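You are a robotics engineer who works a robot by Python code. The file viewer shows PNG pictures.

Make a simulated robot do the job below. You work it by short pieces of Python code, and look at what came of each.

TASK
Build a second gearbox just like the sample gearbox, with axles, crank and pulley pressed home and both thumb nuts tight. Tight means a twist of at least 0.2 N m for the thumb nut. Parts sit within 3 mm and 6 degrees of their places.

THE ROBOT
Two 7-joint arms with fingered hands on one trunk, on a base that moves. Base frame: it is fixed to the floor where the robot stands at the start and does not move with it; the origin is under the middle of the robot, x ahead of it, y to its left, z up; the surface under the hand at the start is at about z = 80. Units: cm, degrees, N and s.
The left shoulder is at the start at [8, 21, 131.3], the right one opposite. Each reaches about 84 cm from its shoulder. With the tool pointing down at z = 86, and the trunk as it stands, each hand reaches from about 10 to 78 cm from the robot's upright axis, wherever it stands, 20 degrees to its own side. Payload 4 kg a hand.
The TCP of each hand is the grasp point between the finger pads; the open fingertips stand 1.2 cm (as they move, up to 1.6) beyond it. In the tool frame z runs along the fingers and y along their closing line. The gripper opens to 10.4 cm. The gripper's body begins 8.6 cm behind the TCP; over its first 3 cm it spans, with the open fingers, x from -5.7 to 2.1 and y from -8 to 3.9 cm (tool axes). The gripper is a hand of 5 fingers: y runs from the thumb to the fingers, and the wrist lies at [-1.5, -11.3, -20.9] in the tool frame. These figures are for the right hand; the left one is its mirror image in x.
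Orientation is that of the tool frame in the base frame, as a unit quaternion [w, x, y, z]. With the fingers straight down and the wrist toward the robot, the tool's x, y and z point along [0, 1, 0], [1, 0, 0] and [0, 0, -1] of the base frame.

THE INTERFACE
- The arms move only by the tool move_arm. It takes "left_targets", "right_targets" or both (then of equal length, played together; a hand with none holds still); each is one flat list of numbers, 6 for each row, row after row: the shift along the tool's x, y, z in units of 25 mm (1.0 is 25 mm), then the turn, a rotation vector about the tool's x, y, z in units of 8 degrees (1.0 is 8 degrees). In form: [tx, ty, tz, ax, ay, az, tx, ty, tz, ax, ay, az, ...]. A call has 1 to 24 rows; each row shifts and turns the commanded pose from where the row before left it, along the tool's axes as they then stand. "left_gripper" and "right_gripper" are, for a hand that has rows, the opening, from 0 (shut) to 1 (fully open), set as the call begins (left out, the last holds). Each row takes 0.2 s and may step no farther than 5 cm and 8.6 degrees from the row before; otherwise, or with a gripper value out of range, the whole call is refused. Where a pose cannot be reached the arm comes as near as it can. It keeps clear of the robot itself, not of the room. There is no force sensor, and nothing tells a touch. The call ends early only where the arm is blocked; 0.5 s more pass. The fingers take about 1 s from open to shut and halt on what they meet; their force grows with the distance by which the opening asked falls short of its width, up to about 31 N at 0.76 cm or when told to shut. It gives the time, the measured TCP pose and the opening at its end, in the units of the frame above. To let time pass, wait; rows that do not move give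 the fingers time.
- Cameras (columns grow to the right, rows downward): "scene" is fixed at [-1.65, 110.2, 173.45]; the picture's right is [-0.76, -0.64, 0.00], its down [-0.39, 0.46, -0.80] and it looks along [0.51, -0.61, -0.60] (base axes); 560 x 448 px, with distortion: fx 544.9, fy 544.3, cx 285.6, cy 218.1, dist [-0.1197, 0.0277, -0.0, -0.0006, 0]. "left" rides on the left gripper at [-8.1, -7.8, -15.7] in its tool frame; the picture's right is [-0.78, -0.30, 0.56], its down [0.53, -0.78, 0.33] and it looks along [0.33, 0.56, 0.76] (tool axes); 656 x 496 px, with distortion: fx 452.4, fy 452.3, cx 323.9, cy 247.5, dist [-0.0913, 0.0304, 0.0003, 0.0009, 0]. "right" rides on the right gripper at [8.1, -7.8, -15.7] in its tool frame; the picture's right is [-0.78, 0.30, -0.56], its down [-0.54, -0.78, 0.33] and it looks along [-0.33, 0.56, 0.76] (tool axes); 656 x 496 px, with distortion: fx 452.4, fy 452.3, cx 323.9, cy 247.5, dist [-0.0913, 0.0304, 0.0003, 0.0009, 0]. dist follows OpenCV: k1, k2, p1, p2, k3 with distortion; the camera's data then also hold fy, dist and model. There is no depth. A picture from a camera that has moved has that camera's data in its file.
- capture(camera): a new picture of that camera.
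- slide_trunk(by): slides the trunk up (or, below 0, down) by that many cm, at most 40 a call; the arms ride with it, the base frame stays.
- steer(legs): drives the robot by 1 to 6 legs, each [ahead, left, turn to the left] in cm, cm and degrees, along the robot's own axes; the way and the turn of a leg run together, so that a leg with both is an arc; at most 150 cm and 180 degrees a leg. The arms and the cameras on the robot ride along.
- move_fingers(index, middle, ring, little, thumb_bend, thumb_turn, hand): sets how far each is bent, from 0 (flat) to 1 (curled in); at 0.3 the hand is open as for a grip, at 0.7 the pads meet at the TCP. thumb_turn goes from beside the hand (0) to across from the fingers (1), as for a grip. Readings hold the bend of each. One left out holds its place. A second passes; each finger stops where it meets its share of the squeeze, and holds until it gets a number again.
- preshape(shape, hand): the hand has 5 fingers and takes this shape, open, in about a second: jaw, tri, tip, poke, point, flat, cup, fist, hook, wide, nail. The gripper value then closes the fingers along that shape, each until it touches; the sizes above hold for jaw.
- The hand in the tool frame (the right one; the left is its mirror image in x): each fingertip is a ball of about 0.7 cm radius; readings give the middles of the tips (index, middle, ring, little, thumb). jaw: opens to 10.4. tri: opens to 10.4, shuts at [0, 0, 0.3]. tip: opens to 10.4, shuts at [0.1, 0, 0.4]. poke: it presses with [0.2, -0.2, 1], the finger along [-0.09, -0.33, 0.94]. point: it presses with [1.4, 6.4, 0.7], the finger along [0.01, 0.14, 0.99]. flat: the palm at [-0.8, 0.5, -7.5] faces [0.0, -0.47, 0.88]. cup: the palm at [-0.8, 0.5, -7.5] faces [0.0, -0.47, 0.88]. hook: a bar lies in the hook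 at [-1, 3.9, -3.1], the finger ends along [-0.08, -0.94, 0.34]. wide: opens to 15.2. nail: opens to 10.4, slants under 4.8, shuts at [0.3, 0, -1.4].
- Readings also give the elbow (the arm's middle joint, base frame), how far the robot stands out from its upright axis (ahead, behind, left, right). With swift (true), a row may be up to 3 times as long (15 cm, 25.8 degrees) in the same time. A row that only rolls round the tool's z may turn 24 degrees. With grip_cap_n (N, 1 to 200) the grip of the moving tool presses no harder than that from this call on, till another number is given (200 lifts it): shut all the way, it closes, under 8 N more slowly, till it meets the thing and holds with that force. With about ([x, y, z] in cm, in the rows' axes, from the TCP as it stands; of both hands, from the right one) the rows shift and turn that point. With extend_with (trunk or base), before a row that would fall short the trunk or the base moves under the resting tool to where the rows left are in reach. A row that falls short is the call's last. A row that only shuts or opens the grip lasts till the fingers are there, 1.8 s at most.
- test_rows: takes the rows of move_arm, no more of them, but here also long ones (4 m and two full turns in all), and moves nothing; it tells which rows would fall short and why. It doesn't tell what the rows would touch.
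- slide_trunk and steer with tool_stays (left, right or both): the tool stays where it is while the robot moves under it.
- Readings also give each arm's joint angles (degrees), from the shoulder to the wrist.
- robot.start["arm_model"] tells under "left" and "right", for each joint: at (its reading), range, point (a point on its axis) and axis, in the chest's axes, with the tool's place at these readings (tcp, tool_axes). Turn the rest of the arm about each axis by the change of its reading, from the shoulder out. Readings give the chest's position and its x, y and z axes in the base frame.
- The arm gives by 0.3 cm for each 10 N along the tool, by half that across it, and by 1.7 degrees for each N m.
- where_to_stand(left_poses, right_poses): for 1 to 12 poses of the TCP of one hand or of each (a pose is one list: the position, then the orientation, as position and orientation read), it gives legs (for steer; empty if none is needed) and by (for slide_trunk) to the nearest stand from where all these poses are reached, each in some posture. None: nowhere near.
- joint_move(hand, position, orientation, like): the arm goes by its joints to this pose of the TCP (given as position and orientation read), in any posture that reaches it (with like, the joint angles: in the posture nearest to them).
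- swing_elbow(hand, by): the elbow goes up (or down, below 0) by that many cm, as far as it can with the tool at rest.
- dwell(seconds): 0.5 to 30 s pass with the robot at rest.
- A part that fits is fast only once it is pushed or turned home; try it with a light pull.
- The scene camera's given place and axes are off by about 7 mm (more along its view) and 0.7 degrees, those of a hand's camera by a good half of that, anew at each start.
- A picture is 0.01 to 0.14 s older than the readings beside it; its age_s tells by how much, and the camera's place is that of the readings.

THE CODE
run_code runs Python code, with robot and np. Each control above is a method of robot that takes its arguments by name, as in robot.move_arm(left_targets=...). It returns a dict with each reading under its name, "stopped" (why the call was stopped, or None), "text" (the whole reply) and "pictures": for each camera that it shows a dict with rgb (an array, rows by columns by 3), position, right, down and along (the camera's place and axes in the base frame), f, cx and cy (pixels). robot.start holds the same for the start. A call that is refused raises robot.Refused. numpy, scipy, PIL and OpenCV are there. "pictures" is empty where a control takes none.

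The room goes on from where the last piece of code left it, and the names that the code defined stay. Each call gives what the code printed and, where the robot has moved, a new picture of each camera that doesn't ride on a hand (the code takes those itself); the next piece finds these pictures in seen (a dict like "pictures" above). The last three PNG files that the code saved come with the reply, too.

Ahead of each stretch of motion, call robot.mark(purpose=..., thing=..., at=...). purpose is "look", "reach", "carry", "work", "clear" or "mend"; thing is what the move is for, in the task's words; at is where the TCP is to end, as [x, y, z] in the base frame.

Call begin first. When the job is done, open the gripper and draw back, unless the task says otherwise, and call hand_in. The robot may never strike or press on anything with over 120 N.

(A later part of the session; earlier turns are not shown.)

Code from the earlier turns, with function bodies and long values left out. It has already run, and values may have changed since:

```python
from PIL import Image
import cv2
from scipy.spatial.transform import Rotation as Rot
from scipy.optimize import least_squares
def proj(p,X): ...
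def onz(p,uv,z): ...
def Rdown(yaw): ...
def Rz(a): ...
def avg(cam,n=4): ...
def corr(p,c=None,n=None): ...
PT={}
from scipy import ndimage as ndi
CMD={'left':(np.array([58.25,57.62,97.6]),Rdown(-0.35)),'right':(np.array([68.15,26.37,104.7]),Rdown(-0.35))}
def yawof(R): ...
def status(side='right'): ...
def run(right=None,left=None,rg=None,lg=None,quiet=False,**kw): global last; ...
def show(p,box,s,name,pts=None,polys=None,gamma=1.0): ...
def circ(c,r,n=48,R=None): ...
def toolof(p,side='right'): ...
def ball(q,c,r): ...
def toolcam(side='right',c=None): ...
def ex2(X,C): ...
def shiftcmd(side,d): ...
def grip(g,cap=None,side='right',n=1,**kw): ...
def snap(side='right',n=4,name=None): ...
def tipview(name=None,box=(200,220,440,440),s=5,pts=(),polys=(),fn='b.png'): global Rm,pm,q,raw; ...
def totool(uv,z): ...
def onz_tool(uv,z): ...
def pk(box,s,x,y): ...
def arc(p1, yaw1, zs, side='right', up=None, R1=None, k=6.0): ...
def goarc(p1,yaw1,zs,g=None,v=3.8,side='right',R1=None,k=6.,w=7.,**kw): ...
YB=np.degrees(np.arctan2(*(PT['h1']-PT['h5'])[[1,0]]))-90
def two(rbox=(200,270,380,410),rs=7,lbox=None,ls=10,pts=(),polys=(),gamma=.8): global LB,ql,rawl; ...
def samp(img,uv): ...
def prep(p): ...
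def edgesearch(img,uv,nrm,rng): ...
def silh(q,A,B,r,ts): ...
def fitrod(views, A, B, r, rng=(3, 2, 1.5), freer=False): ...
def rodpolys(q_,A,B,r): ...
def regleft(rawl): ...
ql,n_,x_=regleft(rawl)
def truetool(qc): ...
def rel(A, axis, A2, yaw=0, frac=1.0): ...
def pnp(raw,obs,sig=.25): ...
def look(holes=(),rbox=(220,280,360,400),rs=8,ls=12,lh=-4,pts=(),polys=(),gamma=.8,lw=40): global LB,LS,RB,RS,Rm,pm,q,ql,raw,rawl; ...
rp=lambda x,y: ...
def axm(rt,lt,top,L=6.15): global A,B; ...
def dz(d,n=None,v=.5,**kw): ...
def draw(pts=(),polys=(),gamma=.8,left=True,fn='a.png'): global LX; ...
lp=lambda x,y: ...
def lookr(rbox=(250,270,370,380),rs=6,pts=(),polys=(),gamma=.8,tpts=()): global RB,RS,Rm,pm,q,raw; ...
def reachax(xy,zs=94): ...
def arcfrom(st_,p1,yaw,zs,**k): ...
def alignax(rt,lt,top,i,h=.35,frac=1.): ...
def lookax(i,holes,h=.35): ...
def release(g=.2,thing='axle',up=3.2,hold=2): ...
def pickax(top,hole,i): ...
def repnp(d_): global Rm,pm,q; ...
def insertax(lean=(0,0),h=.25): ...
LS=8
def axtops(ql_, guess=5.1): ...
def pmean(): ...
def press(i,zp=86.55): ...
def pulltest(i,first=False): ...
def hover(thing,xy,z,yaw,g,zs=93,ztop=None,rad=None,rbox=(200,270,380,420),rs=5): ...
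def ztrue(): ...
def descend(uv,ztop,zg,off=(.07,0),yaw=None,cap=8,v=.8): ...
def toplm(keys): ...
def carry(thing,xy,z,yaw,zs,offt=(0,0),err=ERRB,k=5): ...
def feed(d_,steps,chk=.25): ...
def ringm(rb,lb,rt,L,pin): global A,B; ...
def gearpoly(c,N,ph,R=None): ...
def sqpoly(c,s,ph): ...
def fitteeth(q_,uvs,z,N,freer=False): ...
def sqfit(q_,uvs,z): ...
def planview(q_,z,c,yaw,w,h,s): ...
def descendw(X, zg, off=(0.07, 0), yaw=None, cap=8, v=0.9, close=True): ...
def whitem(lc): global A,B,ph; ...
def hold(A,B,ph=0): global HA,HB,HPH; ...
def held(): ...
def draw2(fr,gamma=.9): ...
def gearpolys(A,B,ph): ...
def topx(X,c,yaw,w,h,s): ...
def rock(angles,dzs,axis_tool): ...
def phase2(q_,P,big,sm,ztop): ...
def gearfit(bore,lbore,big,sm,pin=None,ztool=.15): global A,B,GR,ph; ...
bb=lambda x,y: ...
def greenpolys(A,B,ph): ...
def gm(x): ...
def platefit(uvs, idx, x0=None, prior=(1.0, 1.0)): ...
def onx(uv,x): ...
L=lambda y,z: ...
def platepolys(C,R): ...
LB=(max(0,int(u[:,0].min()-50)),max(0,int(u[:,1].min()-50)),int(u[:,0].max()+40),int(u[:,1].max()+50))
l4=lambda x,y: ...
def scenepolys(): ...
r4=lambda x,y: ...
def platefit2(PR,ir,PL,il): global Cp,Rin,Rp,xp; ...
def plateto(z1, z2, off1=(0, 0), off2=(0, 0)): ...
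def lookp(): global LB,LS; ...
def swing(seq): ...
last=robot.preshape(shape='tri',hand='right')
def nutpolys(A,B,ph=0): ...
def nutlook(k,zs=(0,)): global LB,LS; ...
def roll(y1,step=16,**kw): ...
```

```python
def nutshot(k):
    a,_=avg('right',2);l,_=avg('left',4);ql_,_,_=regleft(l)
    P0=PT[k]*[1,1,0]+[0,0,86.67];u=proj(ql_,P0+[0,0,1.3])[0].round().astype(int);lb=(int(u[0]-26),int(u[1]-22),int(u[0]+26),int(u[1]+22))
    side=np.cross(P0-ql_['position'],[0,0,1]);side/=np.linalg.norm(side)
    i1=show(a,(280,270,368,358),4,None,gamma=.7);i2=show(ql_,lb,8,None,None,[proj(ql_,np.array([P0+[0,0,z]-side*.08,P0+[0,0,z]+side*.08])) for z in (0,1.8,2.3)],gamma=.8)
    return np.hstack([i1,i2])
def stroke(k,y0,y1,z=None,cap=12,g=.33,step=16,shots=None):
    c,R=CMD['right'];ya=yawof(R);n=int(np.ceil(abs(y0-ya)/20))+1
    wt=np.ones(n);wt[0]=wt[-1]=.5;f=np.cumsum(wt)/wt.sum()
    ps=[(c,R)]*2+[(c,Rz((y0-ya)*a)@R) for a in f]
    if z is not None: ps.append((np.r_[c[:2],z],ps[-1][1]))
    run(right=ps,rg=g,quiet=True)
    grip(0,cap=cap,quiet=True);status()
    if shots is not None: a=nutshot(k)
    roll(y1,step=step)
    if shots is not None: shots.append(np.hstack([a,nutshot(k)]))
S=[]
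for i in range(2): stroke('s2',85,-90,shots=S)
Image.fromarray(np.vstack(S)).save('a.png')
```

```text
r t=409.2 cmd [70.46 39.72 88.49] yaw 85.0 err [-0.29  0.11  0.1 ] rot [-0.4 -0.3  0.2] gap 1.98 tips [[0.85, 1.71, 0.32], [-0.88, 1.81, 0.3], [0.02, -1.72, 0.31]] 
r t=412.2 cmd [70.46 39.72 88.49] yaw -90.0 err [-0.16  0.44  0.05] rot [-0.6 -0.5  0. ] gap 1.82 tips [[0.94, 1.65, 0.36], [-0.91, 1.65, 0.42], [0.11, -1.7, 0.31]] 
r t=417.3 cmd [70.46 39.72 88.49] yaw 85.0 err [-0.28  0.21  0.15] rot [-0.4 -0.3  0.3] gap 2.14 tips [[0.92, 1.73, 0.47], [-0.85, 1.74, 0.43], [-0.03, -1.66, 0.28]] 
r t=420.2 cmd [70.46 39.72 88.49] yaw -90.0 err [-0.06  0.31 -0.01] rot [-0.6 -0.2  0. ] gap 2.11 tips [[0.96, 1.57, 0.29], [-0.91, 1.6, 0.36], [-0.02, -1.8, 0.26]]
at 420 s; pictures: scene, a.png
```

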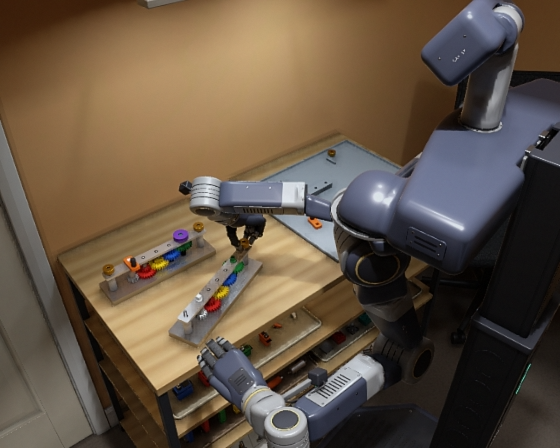

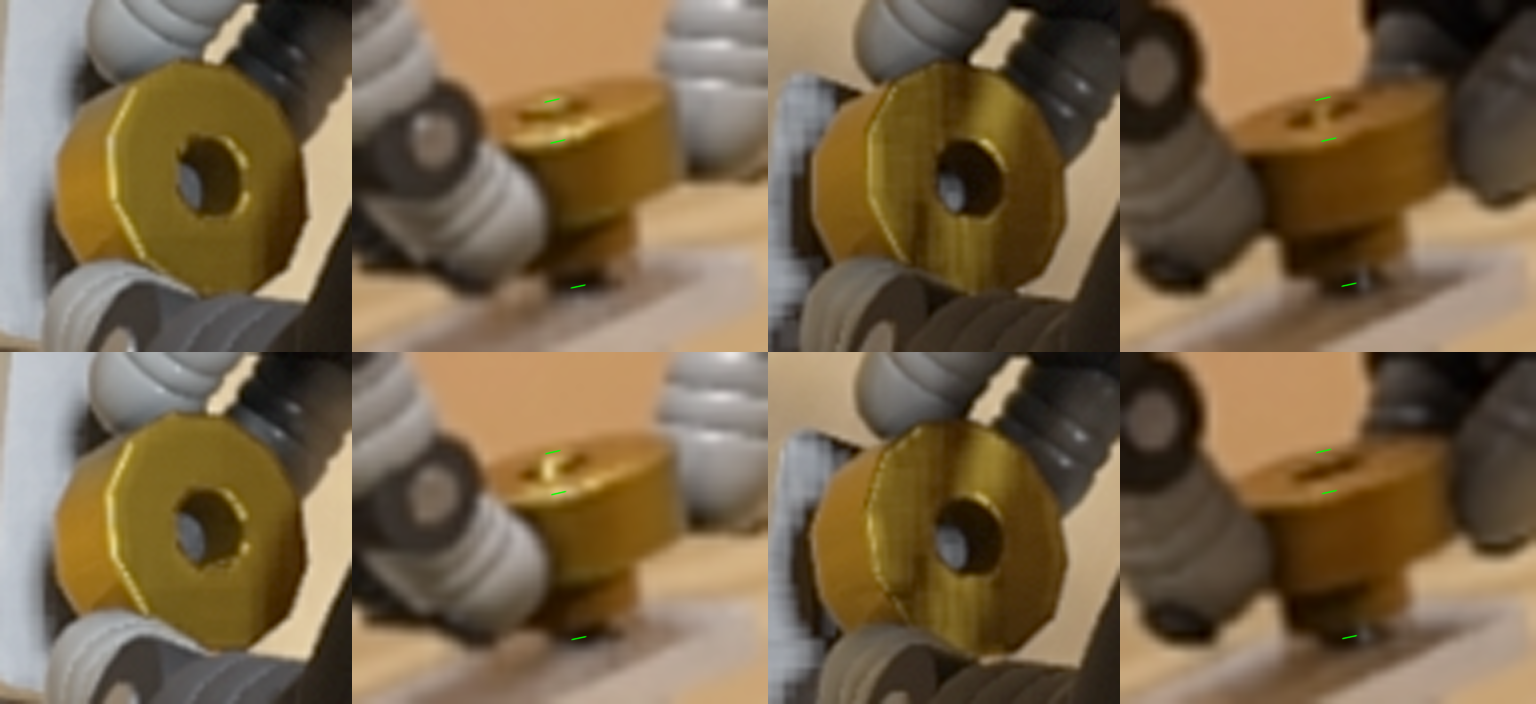

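```python
S=[]
for z in (88.4,None,88.3): stroke('s2',85,-90,z=z,shots=S)
Image.fromarray(np.vstack(S)).save('a.png')
```

```text
r t=425.4 cmd [70.46 39.72 88.4 ] yaw 85.0 err [-0.23  0.35  0.16] rot [-0.2 -0.4  0.2] gap 2.03 tips [[0.89, 1.55, 0.51], [-0.92, 1.64, 0.46], [-0.05, -2.04, 0.34]] 
r t=428.3 cmd [70.46 39.72 88.4 ] yaw -90.0 err [-0.25  0.16 -0.03] rot [-0.3 -0.2  0.1] gap 2.0 tips [[0.91, 1.5, 0.46], [-0.82, 1.5, 0.26], [0.01, -1.85, 0.36]] 
r t=433.2 cmd [70.46 39.72 88.4 ] yaw 85.0 err [-0.2   0.22 -0.05] rot [-0.1 -0.2  0.1] gap 2.14 tips [[0.96, 1.57, 0.35], [-0.87, 1.55, 0.28], [0.02, -1.9, 0.24]] 
r t=436.1 cmd [70.46 39.72 88.4 ] yaw -90.0 err [-0.18  0.36  0.04] rot [-0.5 -0.3  0. ] gap 1.83 tips [[0.84, 1.48, 0.4], [-0.92, 1.52, 0.35], [-0.06, -1.82, 0.35]] 
r t=440.8 cmd [70.46 39.72 88.3 ] yaw 85.0 err [-0.1   0.22  0.17] rot [-0.2 -0.3  0.2] gap 1.78 tips [[0.86, 1.65, 0.42], [-0.87, 1.64, 0.5], [0.0, -1.9, 0.32]] 
r t=443.6 cmd [70.46 39.72 88.3 ] yaw -90.0 err [-0.01  0.29  0.05] rot [-0.7 -0.   0.1] gap 1.77 tips [[0.9, 1.42, 0.46], [-0.84, 1.61, 0.22], [0.05, -1.82, 0.26]]
at 444 s; pictures: scene, a.png
```

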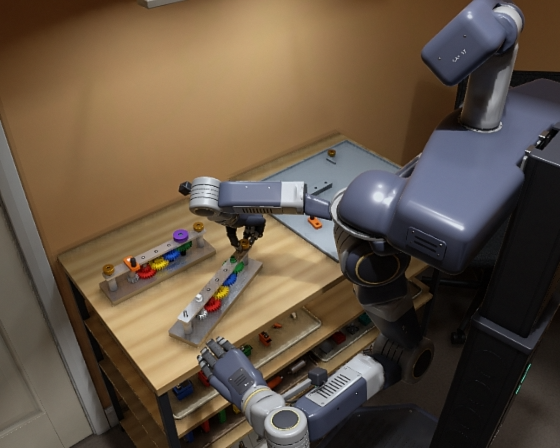

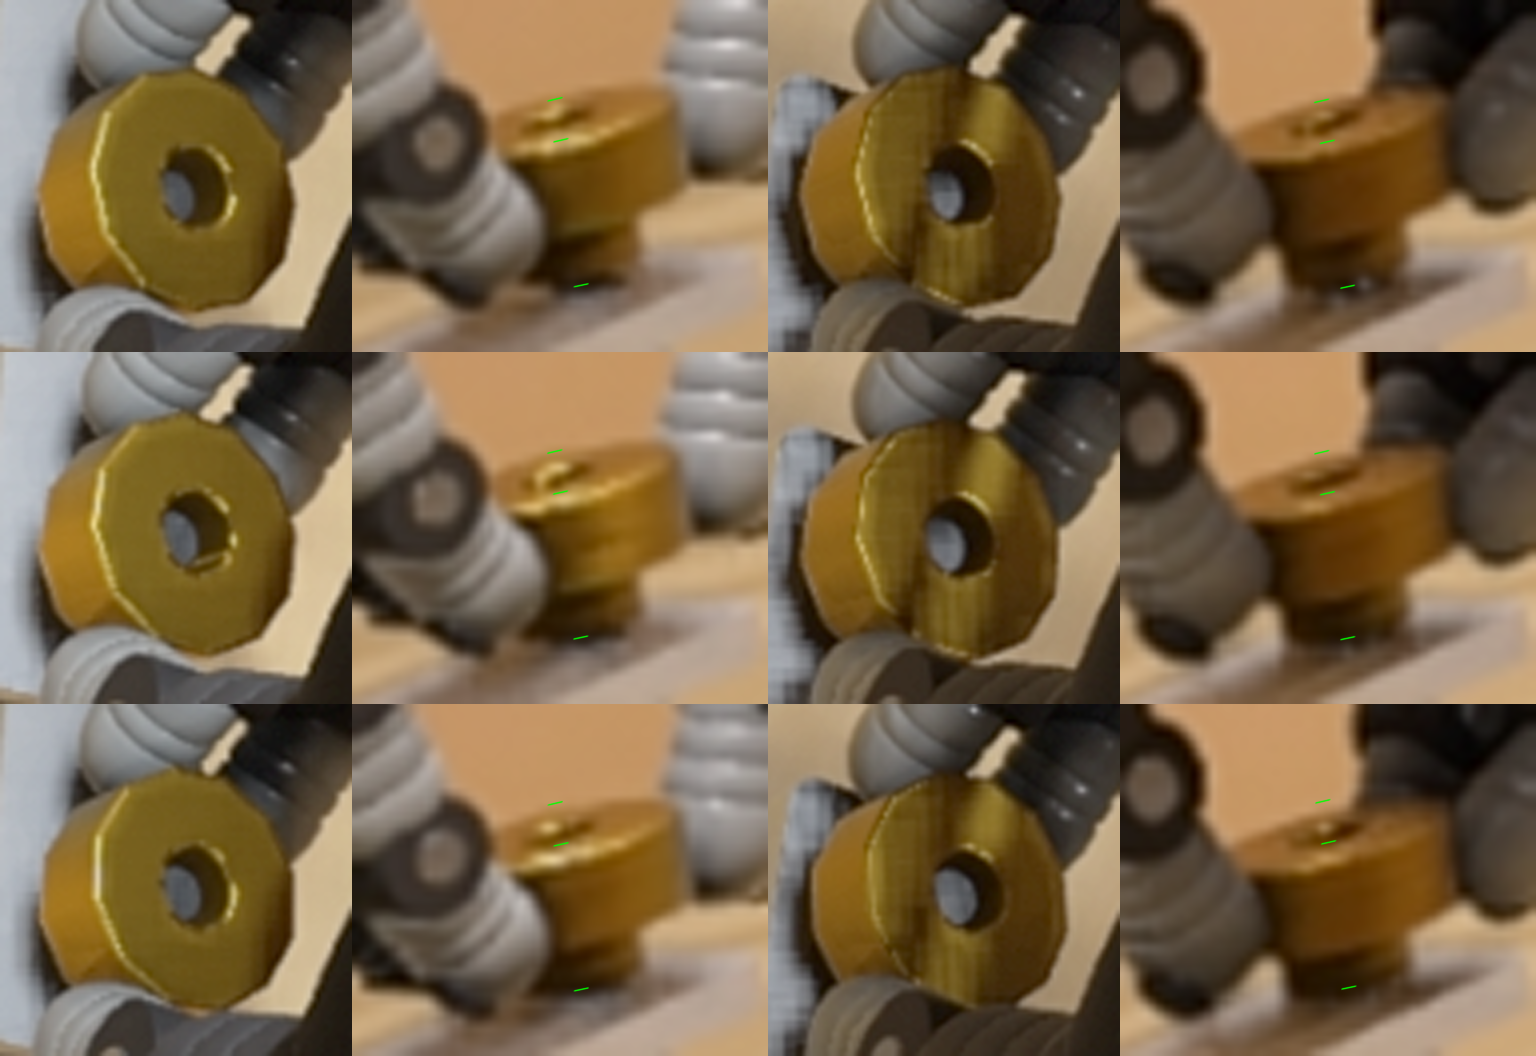

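```python
def nutphase(dbg=False,n=4):
    a,_=avg('right',n);tc=toolcam();img=a['rgb'].astype(float)
    def pts(x,ang):
        d=(ang-x[3]+15)%30-15;r=x[4]*np.cos(np.radians(15))/np.cos(np.radians(d));t=np.radians(ang)
        return np.c_[x[0]+r*np.cos(t),x[1]+r*np.sin(t),x[2]+0*t]
    # brass mask strength
    f_=(img[...,0]+img[...,1])/2;m=(f_-img[...,2])/(f_+8);m=ndi.gaussian_filter(m,.6)
    ang=np.arange(0,360,2.);best=None
    def edges(x):
        # silhouette: top rim on the far side, lower rim on the near side
        o=[]
        for dz_,A_ in ((0,np.arange(62,212,2.)),(1.15,np.arange(-62,22,2.))):
            y=np.array(x);y[2]+=dz_;y1=y.copy();y1[4]-=.05;y2=y.copy();y2[4]+=.05
            u1=proj(tc,pts(y1,A_));u2=proj(tc,pts(y2,A_))
            o.append(ndi.map_coordinates(m,u1.T[::-1],order=1)-ndi.map_coordinates(m,u2.T[::-1],order=1))
        return np.concatenate(o)
    from scipy.optimize import minimize
    for p0 in (0,10,20):
        for cy in (-.1,.15):
            s=minimize(lambda v:-edges([v[0],v[1],v[2],v[3]*50,1.3]).mean(),[0,cy,-.2,p0/50],method='Nelder-Mead',options=dict(xatol=1e-3,fatol=1e-5,initial_simplex=np.array([0,cy,-.2,p0/50])+np.vstack([np.zeros(4),np.eye(4)*.1])))
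            if best is None or s.fun<best.fun: best=s
    v=best.x;x=[v[0],v[1],v[2],v[3]*50,1.3]
    im=show(a,(280,270,368,358),5,None,None,[proj(tc,pts(x,np.arange(x[3],x[3]+361,30))),proj(tc,pts(np.array(x)+[0,0,1.15,0,0],np.arange(x[3],x[3]+361,30)))],gamma=.7)
    print('nut in tool',np.round(x[:3],2),'phase %.1f'%(x[3]%30),'q %.3f'%-best.fun);return im
c,R=CMD['right'];S=[]
def back(y0,z=None,cap=12,g=.33):
    c,R=CMD['right'];ya=yawof(R);n=int(np.ceil(abs(y0-ya)/20))+1
    wt=np.ones(n);wt[0]=wt[-1]=.5;f=np.cumsum(wt)/wt.sum()
    ps=[(c,R)]*2+[(c,Rz((y0-ya)*a)@R) for a in f]
    if z is not None: ps.append((np.r_[c[:2],z],ps[-1][1]))
    run(right=ps,rg=g,quiet=True);grip(0,cap=cap)
back(85);S.append(nutphase());roll(0);S.append(nutphase());roll(-90);S.append(nutphase())
Image.fromarray(np.hstack(S)).save('a.png');Image.fromarray(nutshot('s2')).save('b.png')
```

```text
r t=448.9 cmd [70.46 39.72 88.3 ] yaw 85.0 err [-0.28  0.21  0.05] rot [-0.4 -0.2  0.2] gap 1.89 tips [[0.84, 1.53, 0.38], [-0.88, 1.77, 0.45], [0.0, -1.76, 0.3]] 
nut in tool [-0.08  0.22 -0.33] phase 4.7 q 0.313
r t=450.7 cmd [70.46 39.72 88.3 ] yaw 0.0 err [-0.28  0.35 -0.05] rot [ 0.1 -0.4  0.2] gap 1.87 tips [[1.0, 1.47, 0.45], [-0.88, 1.77, 0.45], [0.0, -1.76, 0.3]] 
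nut in tool [-0.06  0.18 -0.28] phase 27.8 q 0.331
r t=452.5 cmd [70.46 39.72 88.3 ] yaw -90.0 err [-0.19  0.23  0.1 ] rot [-0.6 -0.2 -0.2] gap 1.87 tips [[0.87, 1.39, 0.39], [-0.9, 1.63, 0.43], [0.05, -1.75, 0.38]] 
nut in tool [ 0.33 -0.33 -0.9 ] phase 25.8 q 0.282
at 453 s; pictures: scene, a.png, b.png
```

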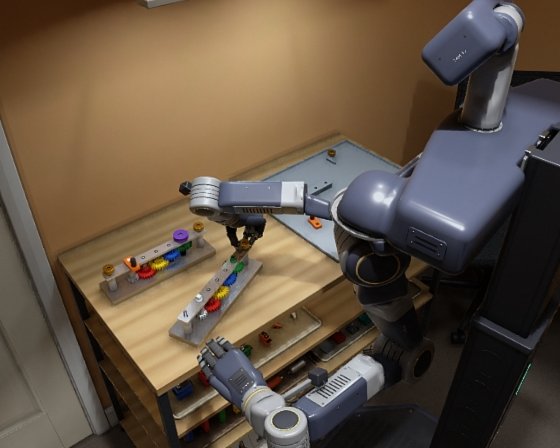

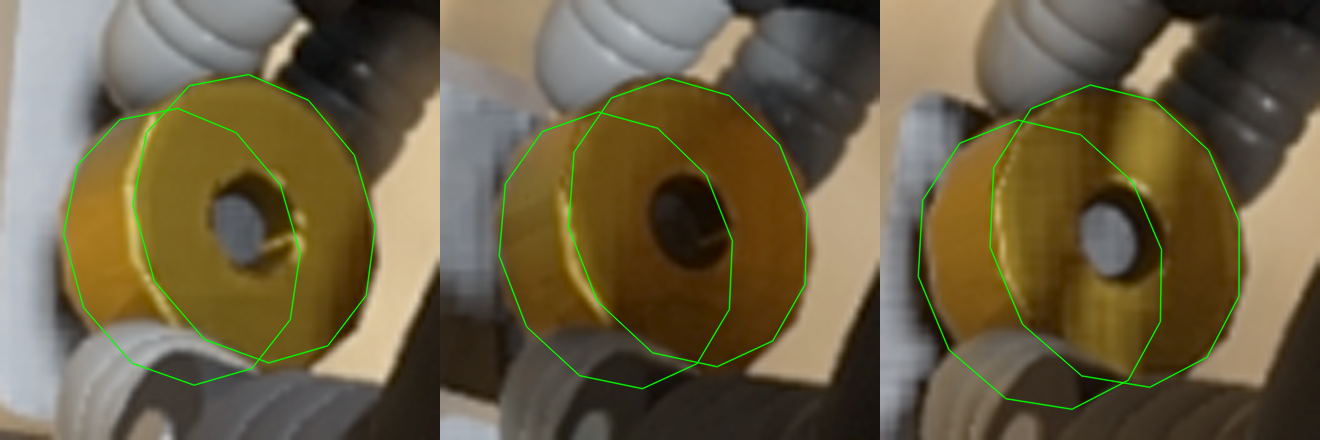

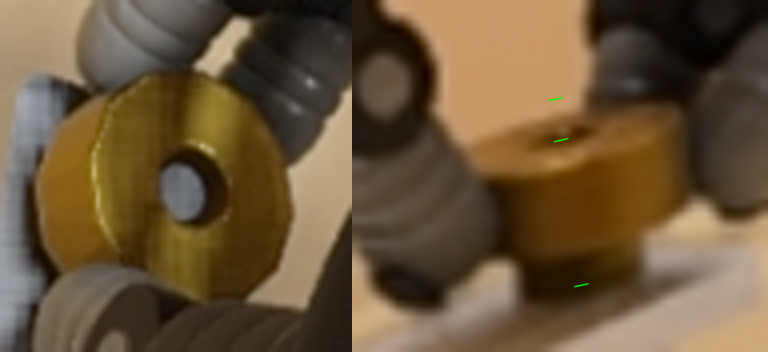

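```python
def nutphase(zt=-.15,n=4,a=None):
    if a is None: a,_=avg('right',n)
    tc=toolcam();img=np.log(a['rgb'].astype(float)+12);img=ndi.gaussian_filter(img,(.5,.5,0))
    ang=np.r_[np.arange(55,235,2.)];rr=np.arange(1.0,1.6,.01);c=onz_tool(np.array([327.,318.]),zt)[:2]
    def edge(c,lo,hi,ref=None):
        t=np.radians(ang);X=np.stack([c[0]+np.outer(np.cos(t),rr),c[1]+np.outer(np.sin(t),rr),zt+np.zeros((len(t),len(rr)))],-1)
        uv=proj(tc,X.reshape(-1,3));v=np.stack([ndi.map_coordinates(img[...,k],uv.T[::-1],order=3).reshape(len(t),-1) for k in range(3)],-1)
        g=np.gradient(v[...,2],axis=1)+.3*np.abs(np.gradient(v[...,0],axis=1));g=ndi.gaussian_filter1d(g,1.5,axis=1)
        if ref is not None: g=g*(abs(rr[None]-ref[:,None])<.09)
        k=g.argmax(1);r=rr[k];return c+np.c_[r*np.cos(t),r*np.sin(t)],g.max(1)
    P,w=edge(c,0,0)
    s=least_squares(lambda x:np.r_[(np.linalg.norm(P-x[:2],axis=1)-x[2])/.03,(x[2]-1.27)/.01],np.r_[c,1.27],loss='cauchy');c=s.x[:2]
    P,w=edge(c,0,0,np.full(len(ang),s.x[2]));w=np.sqrt(np.clip(w/np.median(w),0,1.5))
    def f(x):
        d=P-x[:2];th=np.degrees(np.arctan2(d[:,1],d[:,0]));e=(th-x[3])%30-15
        return w*(np.linalg.norm(d,axis=1)*np.cos(np.radians(e))-x[2])/.012
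    ss=[least_squares(f,np.r_[c,1.25,p0],loss='cauchy',x_scale=[.05,.05,.05,5]) for p0 in range(0,30,5)];s=min(ss,key=lambda s:s.cost);x=s.x
    t=np.radians(x[3]+30*np.arange(13));V=np.c_[x[0]+x[2]/.966*np.cos(t),x[1]+x[2]/.966*np.sin(t),zt+0*t]
    print('nut',x[:3].round(2),'phase %.1f'%(x[3]%30),'cost %.0f of %.0f'%(s.cost,max(k.cost for k in ss)))
    return show(a,(280,270,368,358),5,None,proj(tc,V[:12]),gamma=.7)
S=[nutphase()]
back(85,cap=20);S.append(nutphase());roll(40,step=12);S.append(nutphase())
Image.fromarray(np.hstack(S)).save('a.png')
```

```text
nut [-0.09  0.11  1.28] phase 14.2 cost 51 of 66
r t=457.3 cmd [70.46 39.72 88.3 ] yaw 85.0 err [-0.11  0.17  0.11] rot [-0.2 -0.3  0.1] gap 1.99 tips [[0.85, 1.59, 0.39], [-0.86, 1.59, 0.29], [0.0, -1.69, 0.25]] 
nut [-0.05  0.19  1.29] phase 10.2 cost 22 of 22
r t=458.7 cmd [70.46 39.72 88.3 ] yaw 40.0 err [-0.24  0.23 -0.01] rot [-0.1 -0.2  0.2] gap 1.76 tips [[0.85, 1.59, 0.39], [-1.0, 1.6, 0.35], [0.01, -1.65, 0.19]] 
nut [-0.08  0.25  1.29] phase 9.0 cost 22 of 22
at 459 s; pictures: scene, a.png
```

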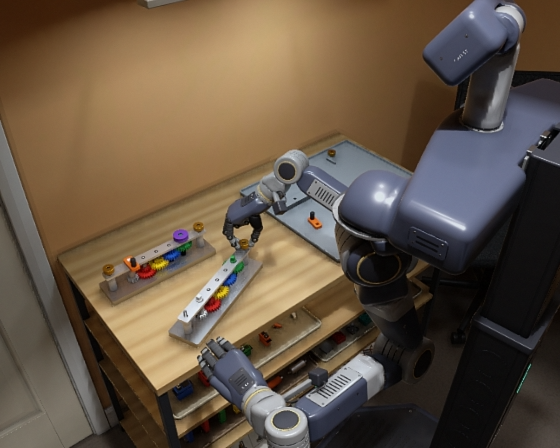

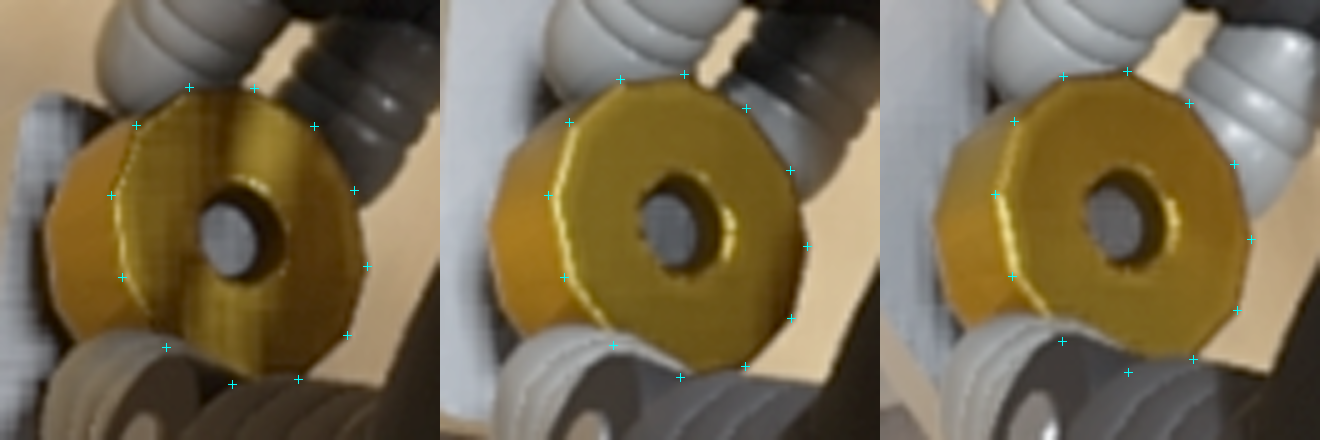

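```python
S=[]
roll(0,step=12);S.append(nutphase())
Image.fromarray(np.hstack(S+[cv2.resize(nutshot('s2'),None,fx=1.25,fy=1.25)])).save('a.png')
```

```text
r t=460.0 cmd [70.46 39.72 88.3 ] yaw -0.0 err [-0.26  0.25 -0.11] rot [-0.4 -0.2 -0.1] gap 1.74 tips [[0.85, 1.59, 0.39], [-1.07, 1.52, 0.29], [-0.02, -1.58, 0.36]] 
nut [-0.04  0.21  1.29] phase 9.6 cost 38 of 38
at 460 s; pictures: scene, a.png
```

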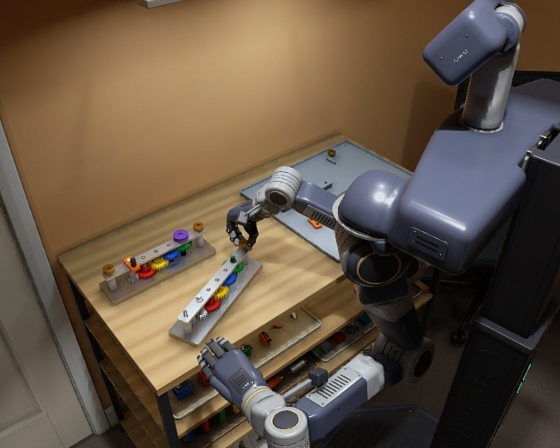

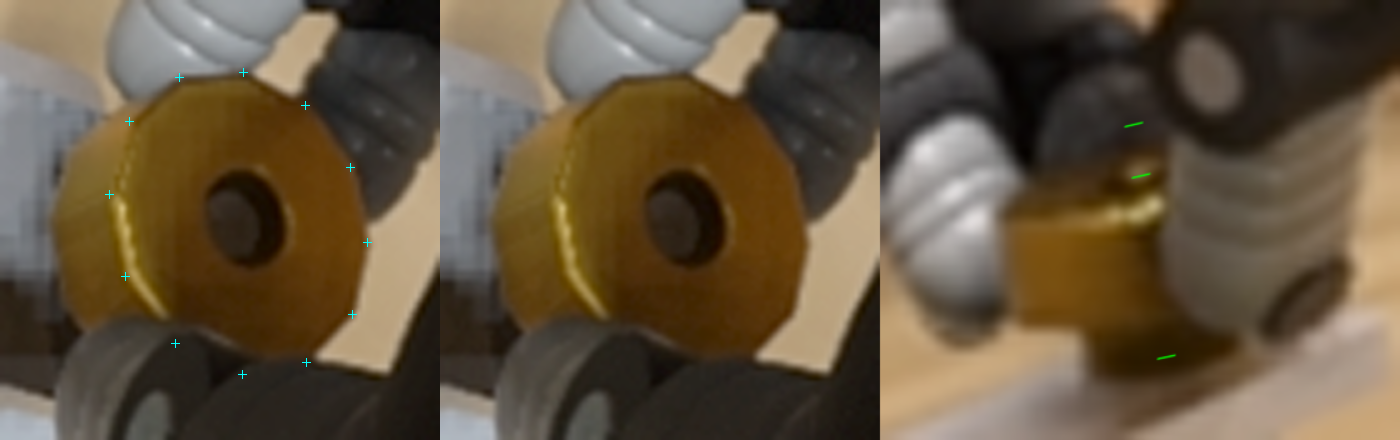

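```python
S=[]
roll(-40,step=12);S.append(nutphase())
Image.fromarray(np.hstack(S+[cv2.resize(nutshot('s2'),None,fx=1.25,fy=1.25)])).save('a.png')
```

```text
r t=461.3 cmd [70.46 39.72 88.3 ] yaw -40.0 err [-0.21  0.29 -0.11] rot [-0.1 -0.4  0.3] gap 1.7 tips [[0.85, 1.59, 0.39], [-0.92, 1.44, 0.35], [-0.02, -1.58, 0.36]] 
nut [-0.04  0.21  1.29] phase 6.8 cost 49 of 49
at 461 s; pictures: scene, a.png
```

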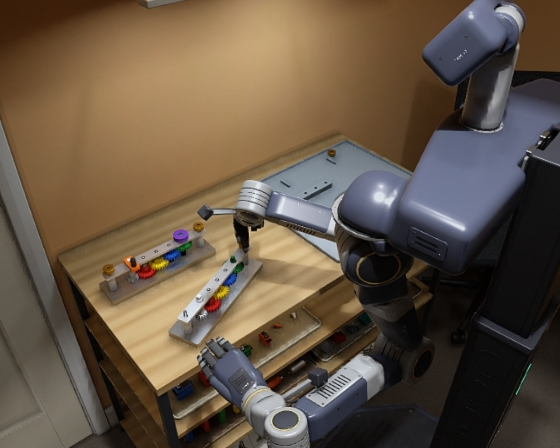

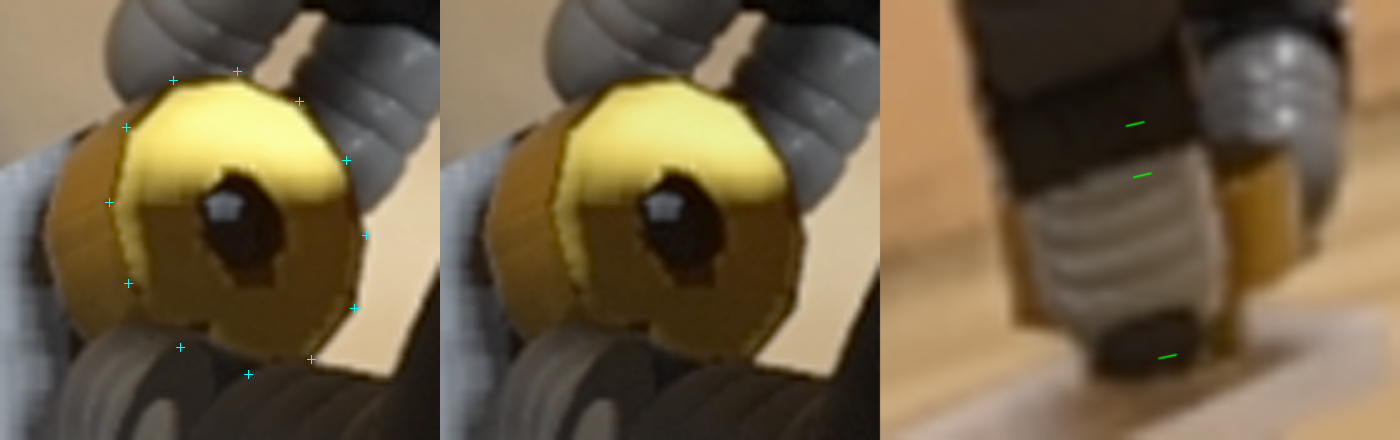

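```python
S=[]
roll(-60,step=8);S.append(nutphase())
Image.fromarray(np.hstack(S+[cv2.resize(nutshot('s2'),None,fx=1.25,fy=1.25)])).save('a.png')
```

```text
r t=462.4 cmd [70.46 39.72 88.3 ] yaw -60.0 err [-0.25  0.34 -0.07] rot [-0.2 -0.4 -0.1] gap 1.68 tips [[0.87, 1.46, 0.35], [-0.92, 1.44, 0.35], [-0.14, -1.69, 0.31]] 
nut [-0.06  0.22  1.29] phase 8.2 cost 52 of 71
at 462 s; pictures: scene, a.png
```

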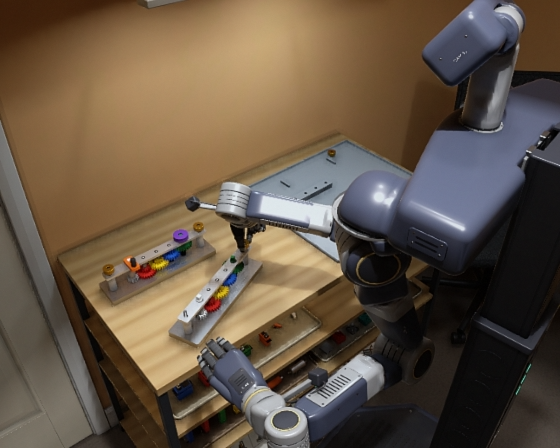

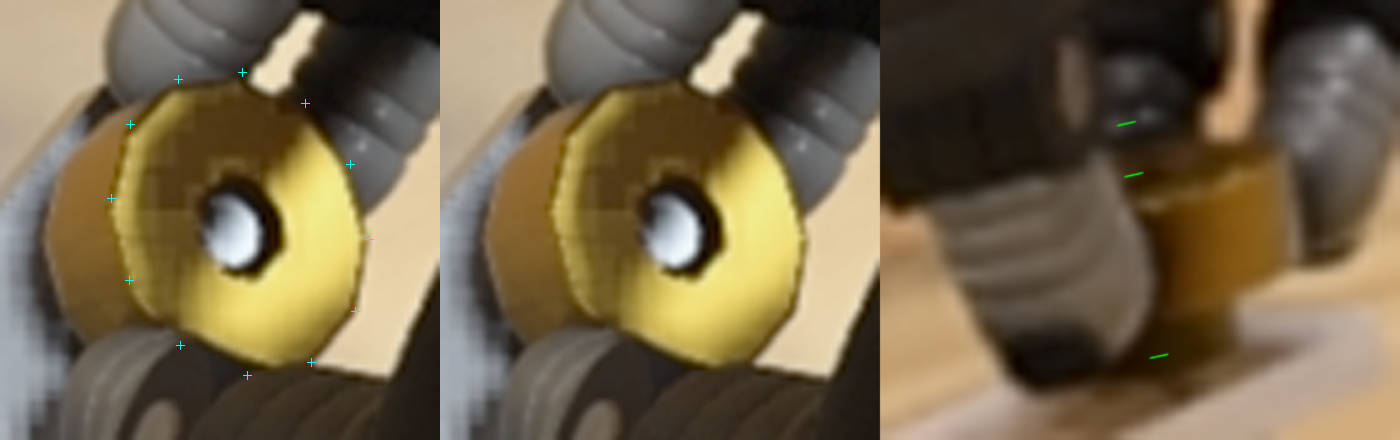

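```python
S=[]
roll(-85,step=9);S.append(nutphase())
Image.fromarray(np.hstack(S+[cv2.resize(nutshot('s2'),None,fx=1.25,fy=1.25)])).save('a.png')
```

```text
r t=463.6 cmd [70.46 39.72 88.3 ] yaw -85.0 err [-0.21  0.31 -0.07] rot [-0.1 -0.3  0.2] gap 1.66 tips [[0.86, 1.51, 0.39], [-0.83, 1.48, 0.24], [-0.01, -1.65, 0.37]] 
nut [-0.07  0.14  1.27] phase 7.7 cost 69 of 81
at 464 s; pictures: scene, a.png
```

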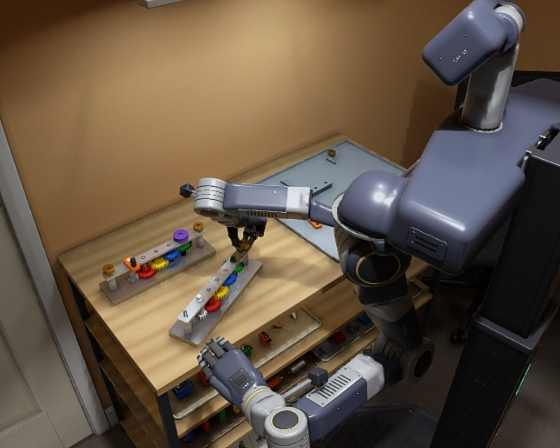

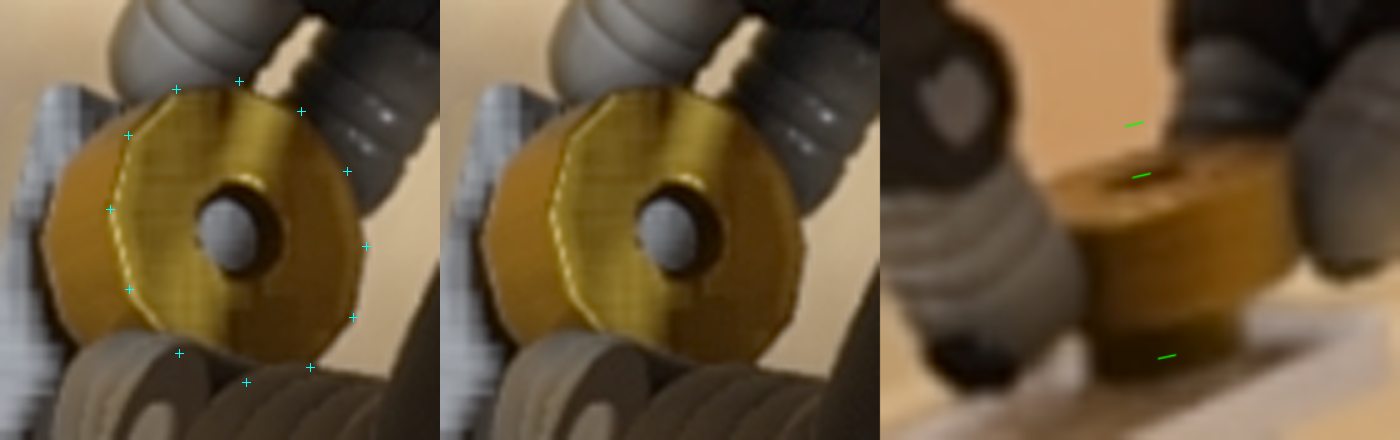

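```python
_np=nutphase
import io,contextlib,re
def nph(zt=-.15):
    b=io.StringIO()
    with contextlib.redirect_stdout(b): im=_np(zt)
    print(b.getvalue().strip());return float(re.search(r'phase ([\d.]+)',b.getvalue()).group(1)),im
def tighten(ystop,step=20,lim=7,zt=-.15):
    global S
    p0,im=nph(zt);S=[im];lag=0;y=yawof(CMD['right'][1])
    while y-step>=ystop-1:
        y-=step;roll(y,step=10);p1,im=nph(zt);S.append(im);d=(p0-p1+6)%30-6;lag+=d;p0=p1;print('   step lag %.1f total %.1f'%(d,lag))
        if d>lim or lag>lim+4: break
    Image.fromarray(np.hstack(S[-4:])).save('a.png')
back(85,cap=20);tighten(-75)
```

```text
r t=469.1 cmd [70.46 39.72 88.3 ] yaw 85.0 err [-0.27  0.17 -0.07] rot [-0.4 -0.3 -0.2] gap 1.83 tips [[0.89, 1.62, 0.49], [-0.78, 1.64, 0.28], [0.01, -1.77, 0.29]] 
nut [-0.05  0.17  1.29] phase 28.9 cost 26 of 26
r t=470.1 cmd [70.46 39.72 88.3 ] yaw 65.0 err [-0.31  0.16 -0.08] rot [-0.1 -0.1  0.3] gap 1.82 tips [[0.89, 1.62, 0.49], [-0.92, 1.59, 0.28], [0.01, -1.77, 0.29]] 
nut [-0.09  0.19  1.29] phase 27.3 cost 18 of 18
   step lag 1.6 total 1.6
r t=471.1 cmd [70.46 39.72 88.3 ] yaw 45.0 err [-0.29  0.2  -0.07] rot [-0.1  0.   0.3] gap 1.81 tips [[0.89, 1.62, 0.49], [-0.85, 1.53, 0.31], [0.01, -1.77, 0.29]] 
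nut [-0.08  0.15  1.28] phase 27.4 cost 18 of 18
   step lag -0.1 total 1.5
r t=472.1 cmd [70.46 39.72 88.3 ] yaw 25.0 err [-0.16  0.23 -0.07] rot [-0.3  0.  -0.1] gap 1.78 tips [[0.89, 1.62, 0.49], [-0.85, 1.53, 0.31], [0.01, -1.77, 0.29]] 
nut [-0.04  0.14  1.28] phase 27.6 cost 29 of 29
   step lag -0.2 total 1.3
r t=473.0 cmd [70.46 39.72 88.3 ] yaw 5.0 err [-0.15  0.26 -0.08] rot [-0.5 -0.4  0.1] gap 1.78 tips [[0.89, 1.62, 0.49], [-0.85, 1.53, 0.31], [-0.02, -1.79, 0.32]] 
nut [-0.05  0.13  1.27] phase 26.7 cost 31 of 31
   step lag 0.9 total 2.2
r t=473.9 cmd [70.46 39.72 88.3 ] yaw -15.0 err [-0.27  0.41 -0.1 ] rot [-0.2 -0.3 -0.1] gap 1.78 tips [[0.89, 1.62, 0.49], [-0.85, 1.53, 0.31], [-0.02, -1.79, 0.32]] 
nut [-0.06  0.13  1.27] phase 26.6 cost 31 of 31
   step lag 0.1 total 2.3
r t=474.8 cmd [70.46 39.72 88.3 ] yaw -35.0 err [-0.24  0.43 -0.1 ] rot [-0.2 -0.2  0. ] gap 1.75 tips [[0.89, 1.62, 0.49], [-0.85, 1.53, 0.31], [-0.14, -1.61, 0.32]] 
nut [-0.04  0.12  1.3 ] phase 24.6 cost 48 of 48
   step lag 2.0 total 4.3
r t=475.7 cmd [70.46 39.72 88.3 ] yaw -55.0 err [-0.23  0.46 -0.1 ] rot [-0.4 -0.2  0.3] gap 1.74 tips [[0.91, 1.56, 0.34], [-0.85, 1.53, 0.31], [-0.36, -1.72, 0.21]] 
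nut [-0.11  0.19  1.26] phase 24.5 cost 58 of 65
   step lag 0.1 total 4.4
r t=476.9 cmd [70.46 39.72 88.3 ] yaw -75.0 err [-0.23  0.45 -0.09] rot [-0.3 -0.3 -0.1] gap 1.77 tips [[0.95, 1.46, 0.31], [-0.93, 1.61, 0.32], [-0.24, -1.71, 0.19]] 
nut [-0.06  0.16  1.27] phase 19.5 cost 41 of 56
   step lag 5.0 total 9.4
at 477 s; pictures: scene, a.png
```

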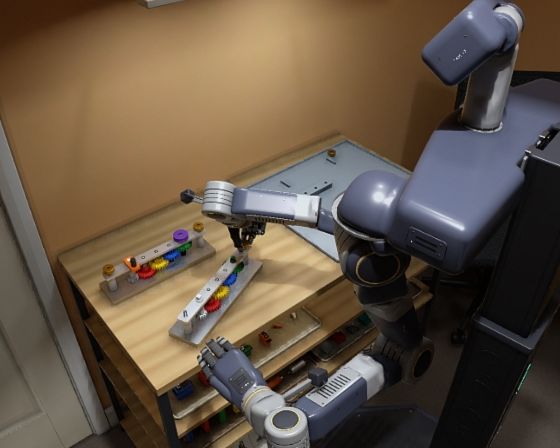

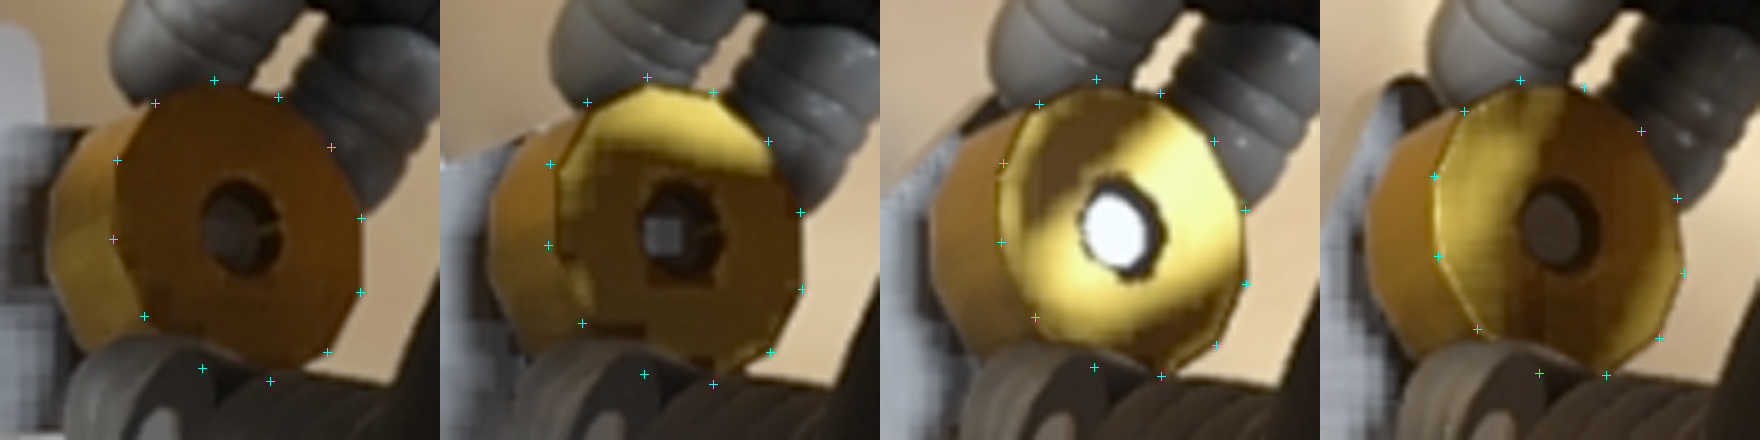

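```python
tighten(-93,step=18)
```

```text
nut [-0.06  0.16  1.27] phase 19.5 cost 40 of 57
r t=477.8 cmd [70.46 39.72 88.3 ] yaw -93.0 err [-0.22  0.44 -0.11] rot [-0.1 -0.2  0.5] gap 1.77 tips [[0.95, 1.46, 0.31], [-0.93, 1.61, 0.32], [-0.36, -1.74, 0.17]] 
nut [-0.07  0.16  1.26] phase 15.6 cost 40 of 40
   step lag 3.9 total 3.9
at 478 s; pictures: scene, a.png
```

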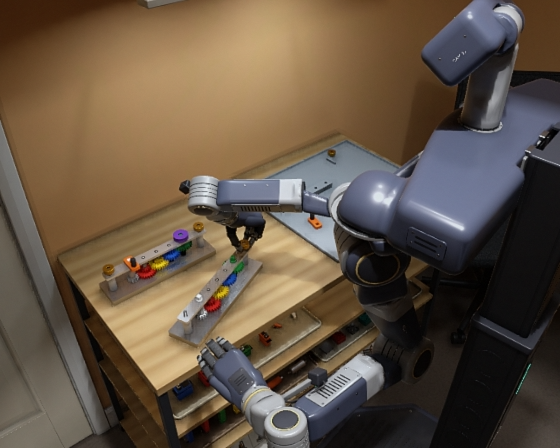

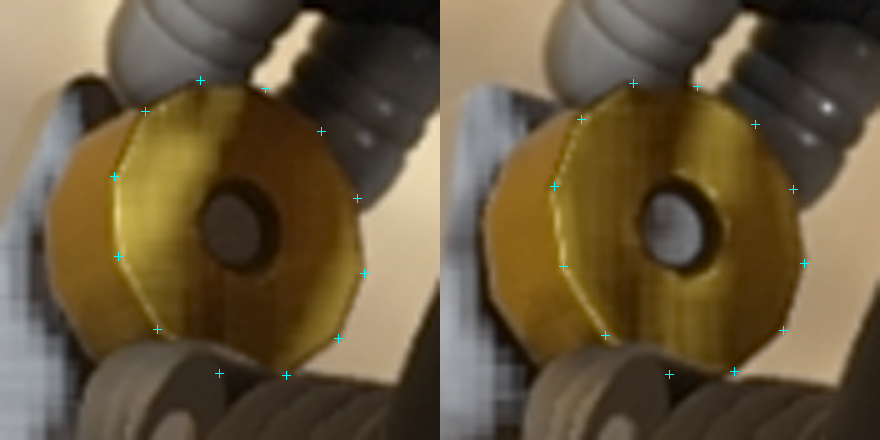

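```python
back(70,cap=31);tighten(-20,step=15,lim=9)
```

```text
r t=484.1 cmd [70.46 39.72 88.3 ] yaw 70.0 err [-0.2   0.14 -0.01] rot [-0.1 -0.5  0.2] gap 1.79 tips [[0.84, 1.56, 0.34], [-1.0, 1.59, 0.46], [-0.05, -1.55, 0.24]] 
nut [-0.01  0.23  1.27] phase 26.5 cost 35 of 71
r t=485.2 cmd [70.46 39.72 88.3 ] yaw 55.0 err [-0.36  0.23 -0.1 ] rot [-0.1  0.   0.3] gap 1.55 tips [[1.08, 1.42, 0.27], [-0.91, 1.63, 0.4], [-0.35, -1.43, 0.18]] 
nut [-0.11  0.21  1.27] phase 11.6 cost 24 of 24
   step lag 14.9 total 14.9
at 485 s; pictures: scene, a.png
```

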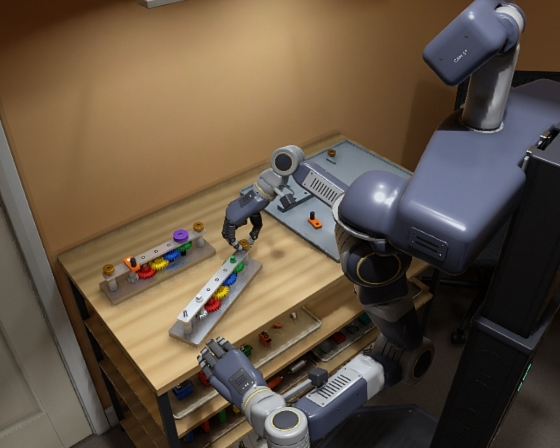

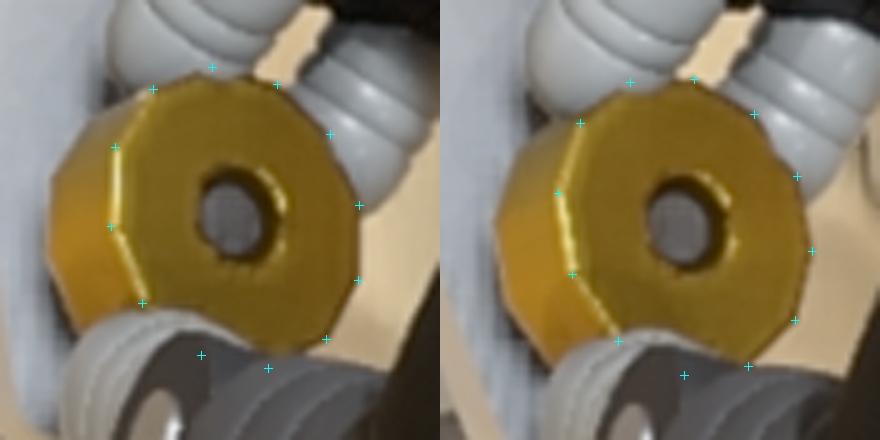

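```python
tighten(25,step=15,lim=12)
print(last['right_fingertips'])
```

```text
nut [-0.12  0.21  1.27] phase 11.7 cost 24 of 24
r t=486.3 cmd [70.46 39.72 88.3 ] yaw 40.0 err [-0.09  0.33 -0.04] rot [-0.2 -0.5  0.3] gap 1.5 tips [[0.89, 1.5, 0.22], [-0.71, 1.52, 0.38], [-0.54, -1.49, 0.23]] 
nut [-0.03  0.13  1.28] phase 27.4 cost 57 of 57
   step lag 14.3 total 14.3
[[0.89, 1.5, 0.22], [-0.71, 1.52, 0.38], [-2.48, -0.42, -6.57], [-3.64, -0.64, -7.1], [-0.54, -1.49, 0.23]]
at 486 s; pictures: scene, a.png
```

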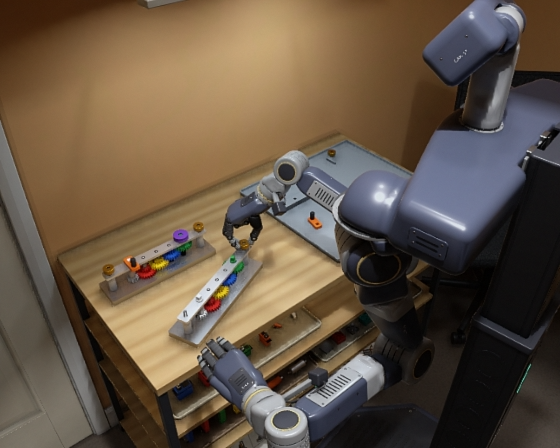

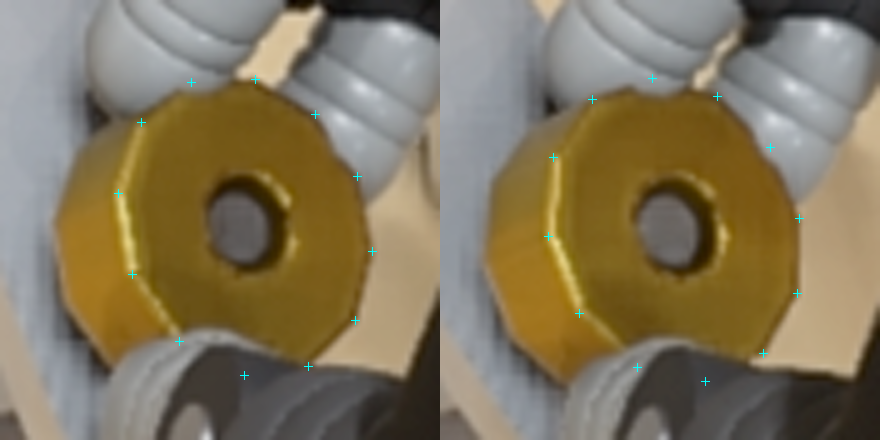

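```python
L1,_=avg('right',4);o1=last['right_joint angles']
robot.mark(purpose='clear',thing='thumb nut',at=(CMD['right'][0]+[0,0,3]).tolist())
run(right=[CMD['right']]*5,rg=.33)
L0,_=avg('right',4);print(o1,last['right_joint angles']);nph()
def springback(L0,L1,zs=86.67):
    g0=cv2.cvtColor(L0['rgb'],cv2.COLOR_RGB2GRAY);g1=cv2.cvtColor(L1['rgb'],cv2.COLOR_RGB2GRAY)
    m=np.zeros_like(g0);m[:,:270]=255;m[:130,:]=255;m[440:,:330]=255
    p0=cv2.goodFeaturesToTrack(g0,300,.01,6,mask=m);p1,s_,_=cv2.calcOpticalFlowPyrLK(g0,g1,p0,None,winSize=(15,15))
    p0=p0[s_[:,0]==1,0];p1=p1[s_[:,0]==1,0];q0=corr(L0);pm0,_=truetool(q0)
    # depth: on the gearbox, on the sample, or on the table
    X=[]
    for u in p0:
        x=onz(q0,u,85.);l=(x-PT['h3'])@Rdown(YB);X.append(x if (abs(l[1])<3.5 and abs(l[0])<16) or x[0]>80 else onz(q0,u,80))
    X=np.array(X);ok=np.linalg.norm(X-q0['position'],axis=1)<60;X=X[ok];p0=p0[ok];p1=p1[ok];u0=proj(q0,X)
    def f(x):
        D=Rot.from_rotvec(np.radians(x[3:])).as_matrix();return np.r_[((proj(q0,(X-pm0-x[:3])@D+pm0)-u0)-(p1-p0)).ravel()/.1,x[:3]/.2,x[3:]/.5]
    s=least_squares(f,np.zeros(6),loss='cauchy');print(len(X),'loaded minus free: shift',s.x[:3].round(3),'turn',s.x[3:].round(3),'med res',np.median(abs(s.fun)).round(2));return s.x
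springback(L0,L1)
Image.fromarray(np.hstack([L1['rgb'],L0['rgb']])).save('a.png')
```

```text
r t=488.2 cmd [70.46 39.72 88.3 ] yaw 40.0 err [-0.04  0.31 -0.02] rot [-0.1 -0.3 -0.1] gap 3.3 tips [[0.82, 2.47, 0.44], [-0.73, 2.41, 0.42], [-0.01, -2.5, 0.28]] 
[-52.9, 34.9, 36.1, 85.0, -5.4, -79.2, -25.7] [-52.9, 35.1, 36.1, 85.0, -5.6, -79.3, -25.4]
nut [0.06 0.1  1.28] phase 26.4 cost 13 of 13
300 loaded minus free: shift [-0.05  0.04 -0.06] turn [ 0.02 -0.23  0.3 ] med res 0.93
at 488 s; pictures: scene, a.png
```

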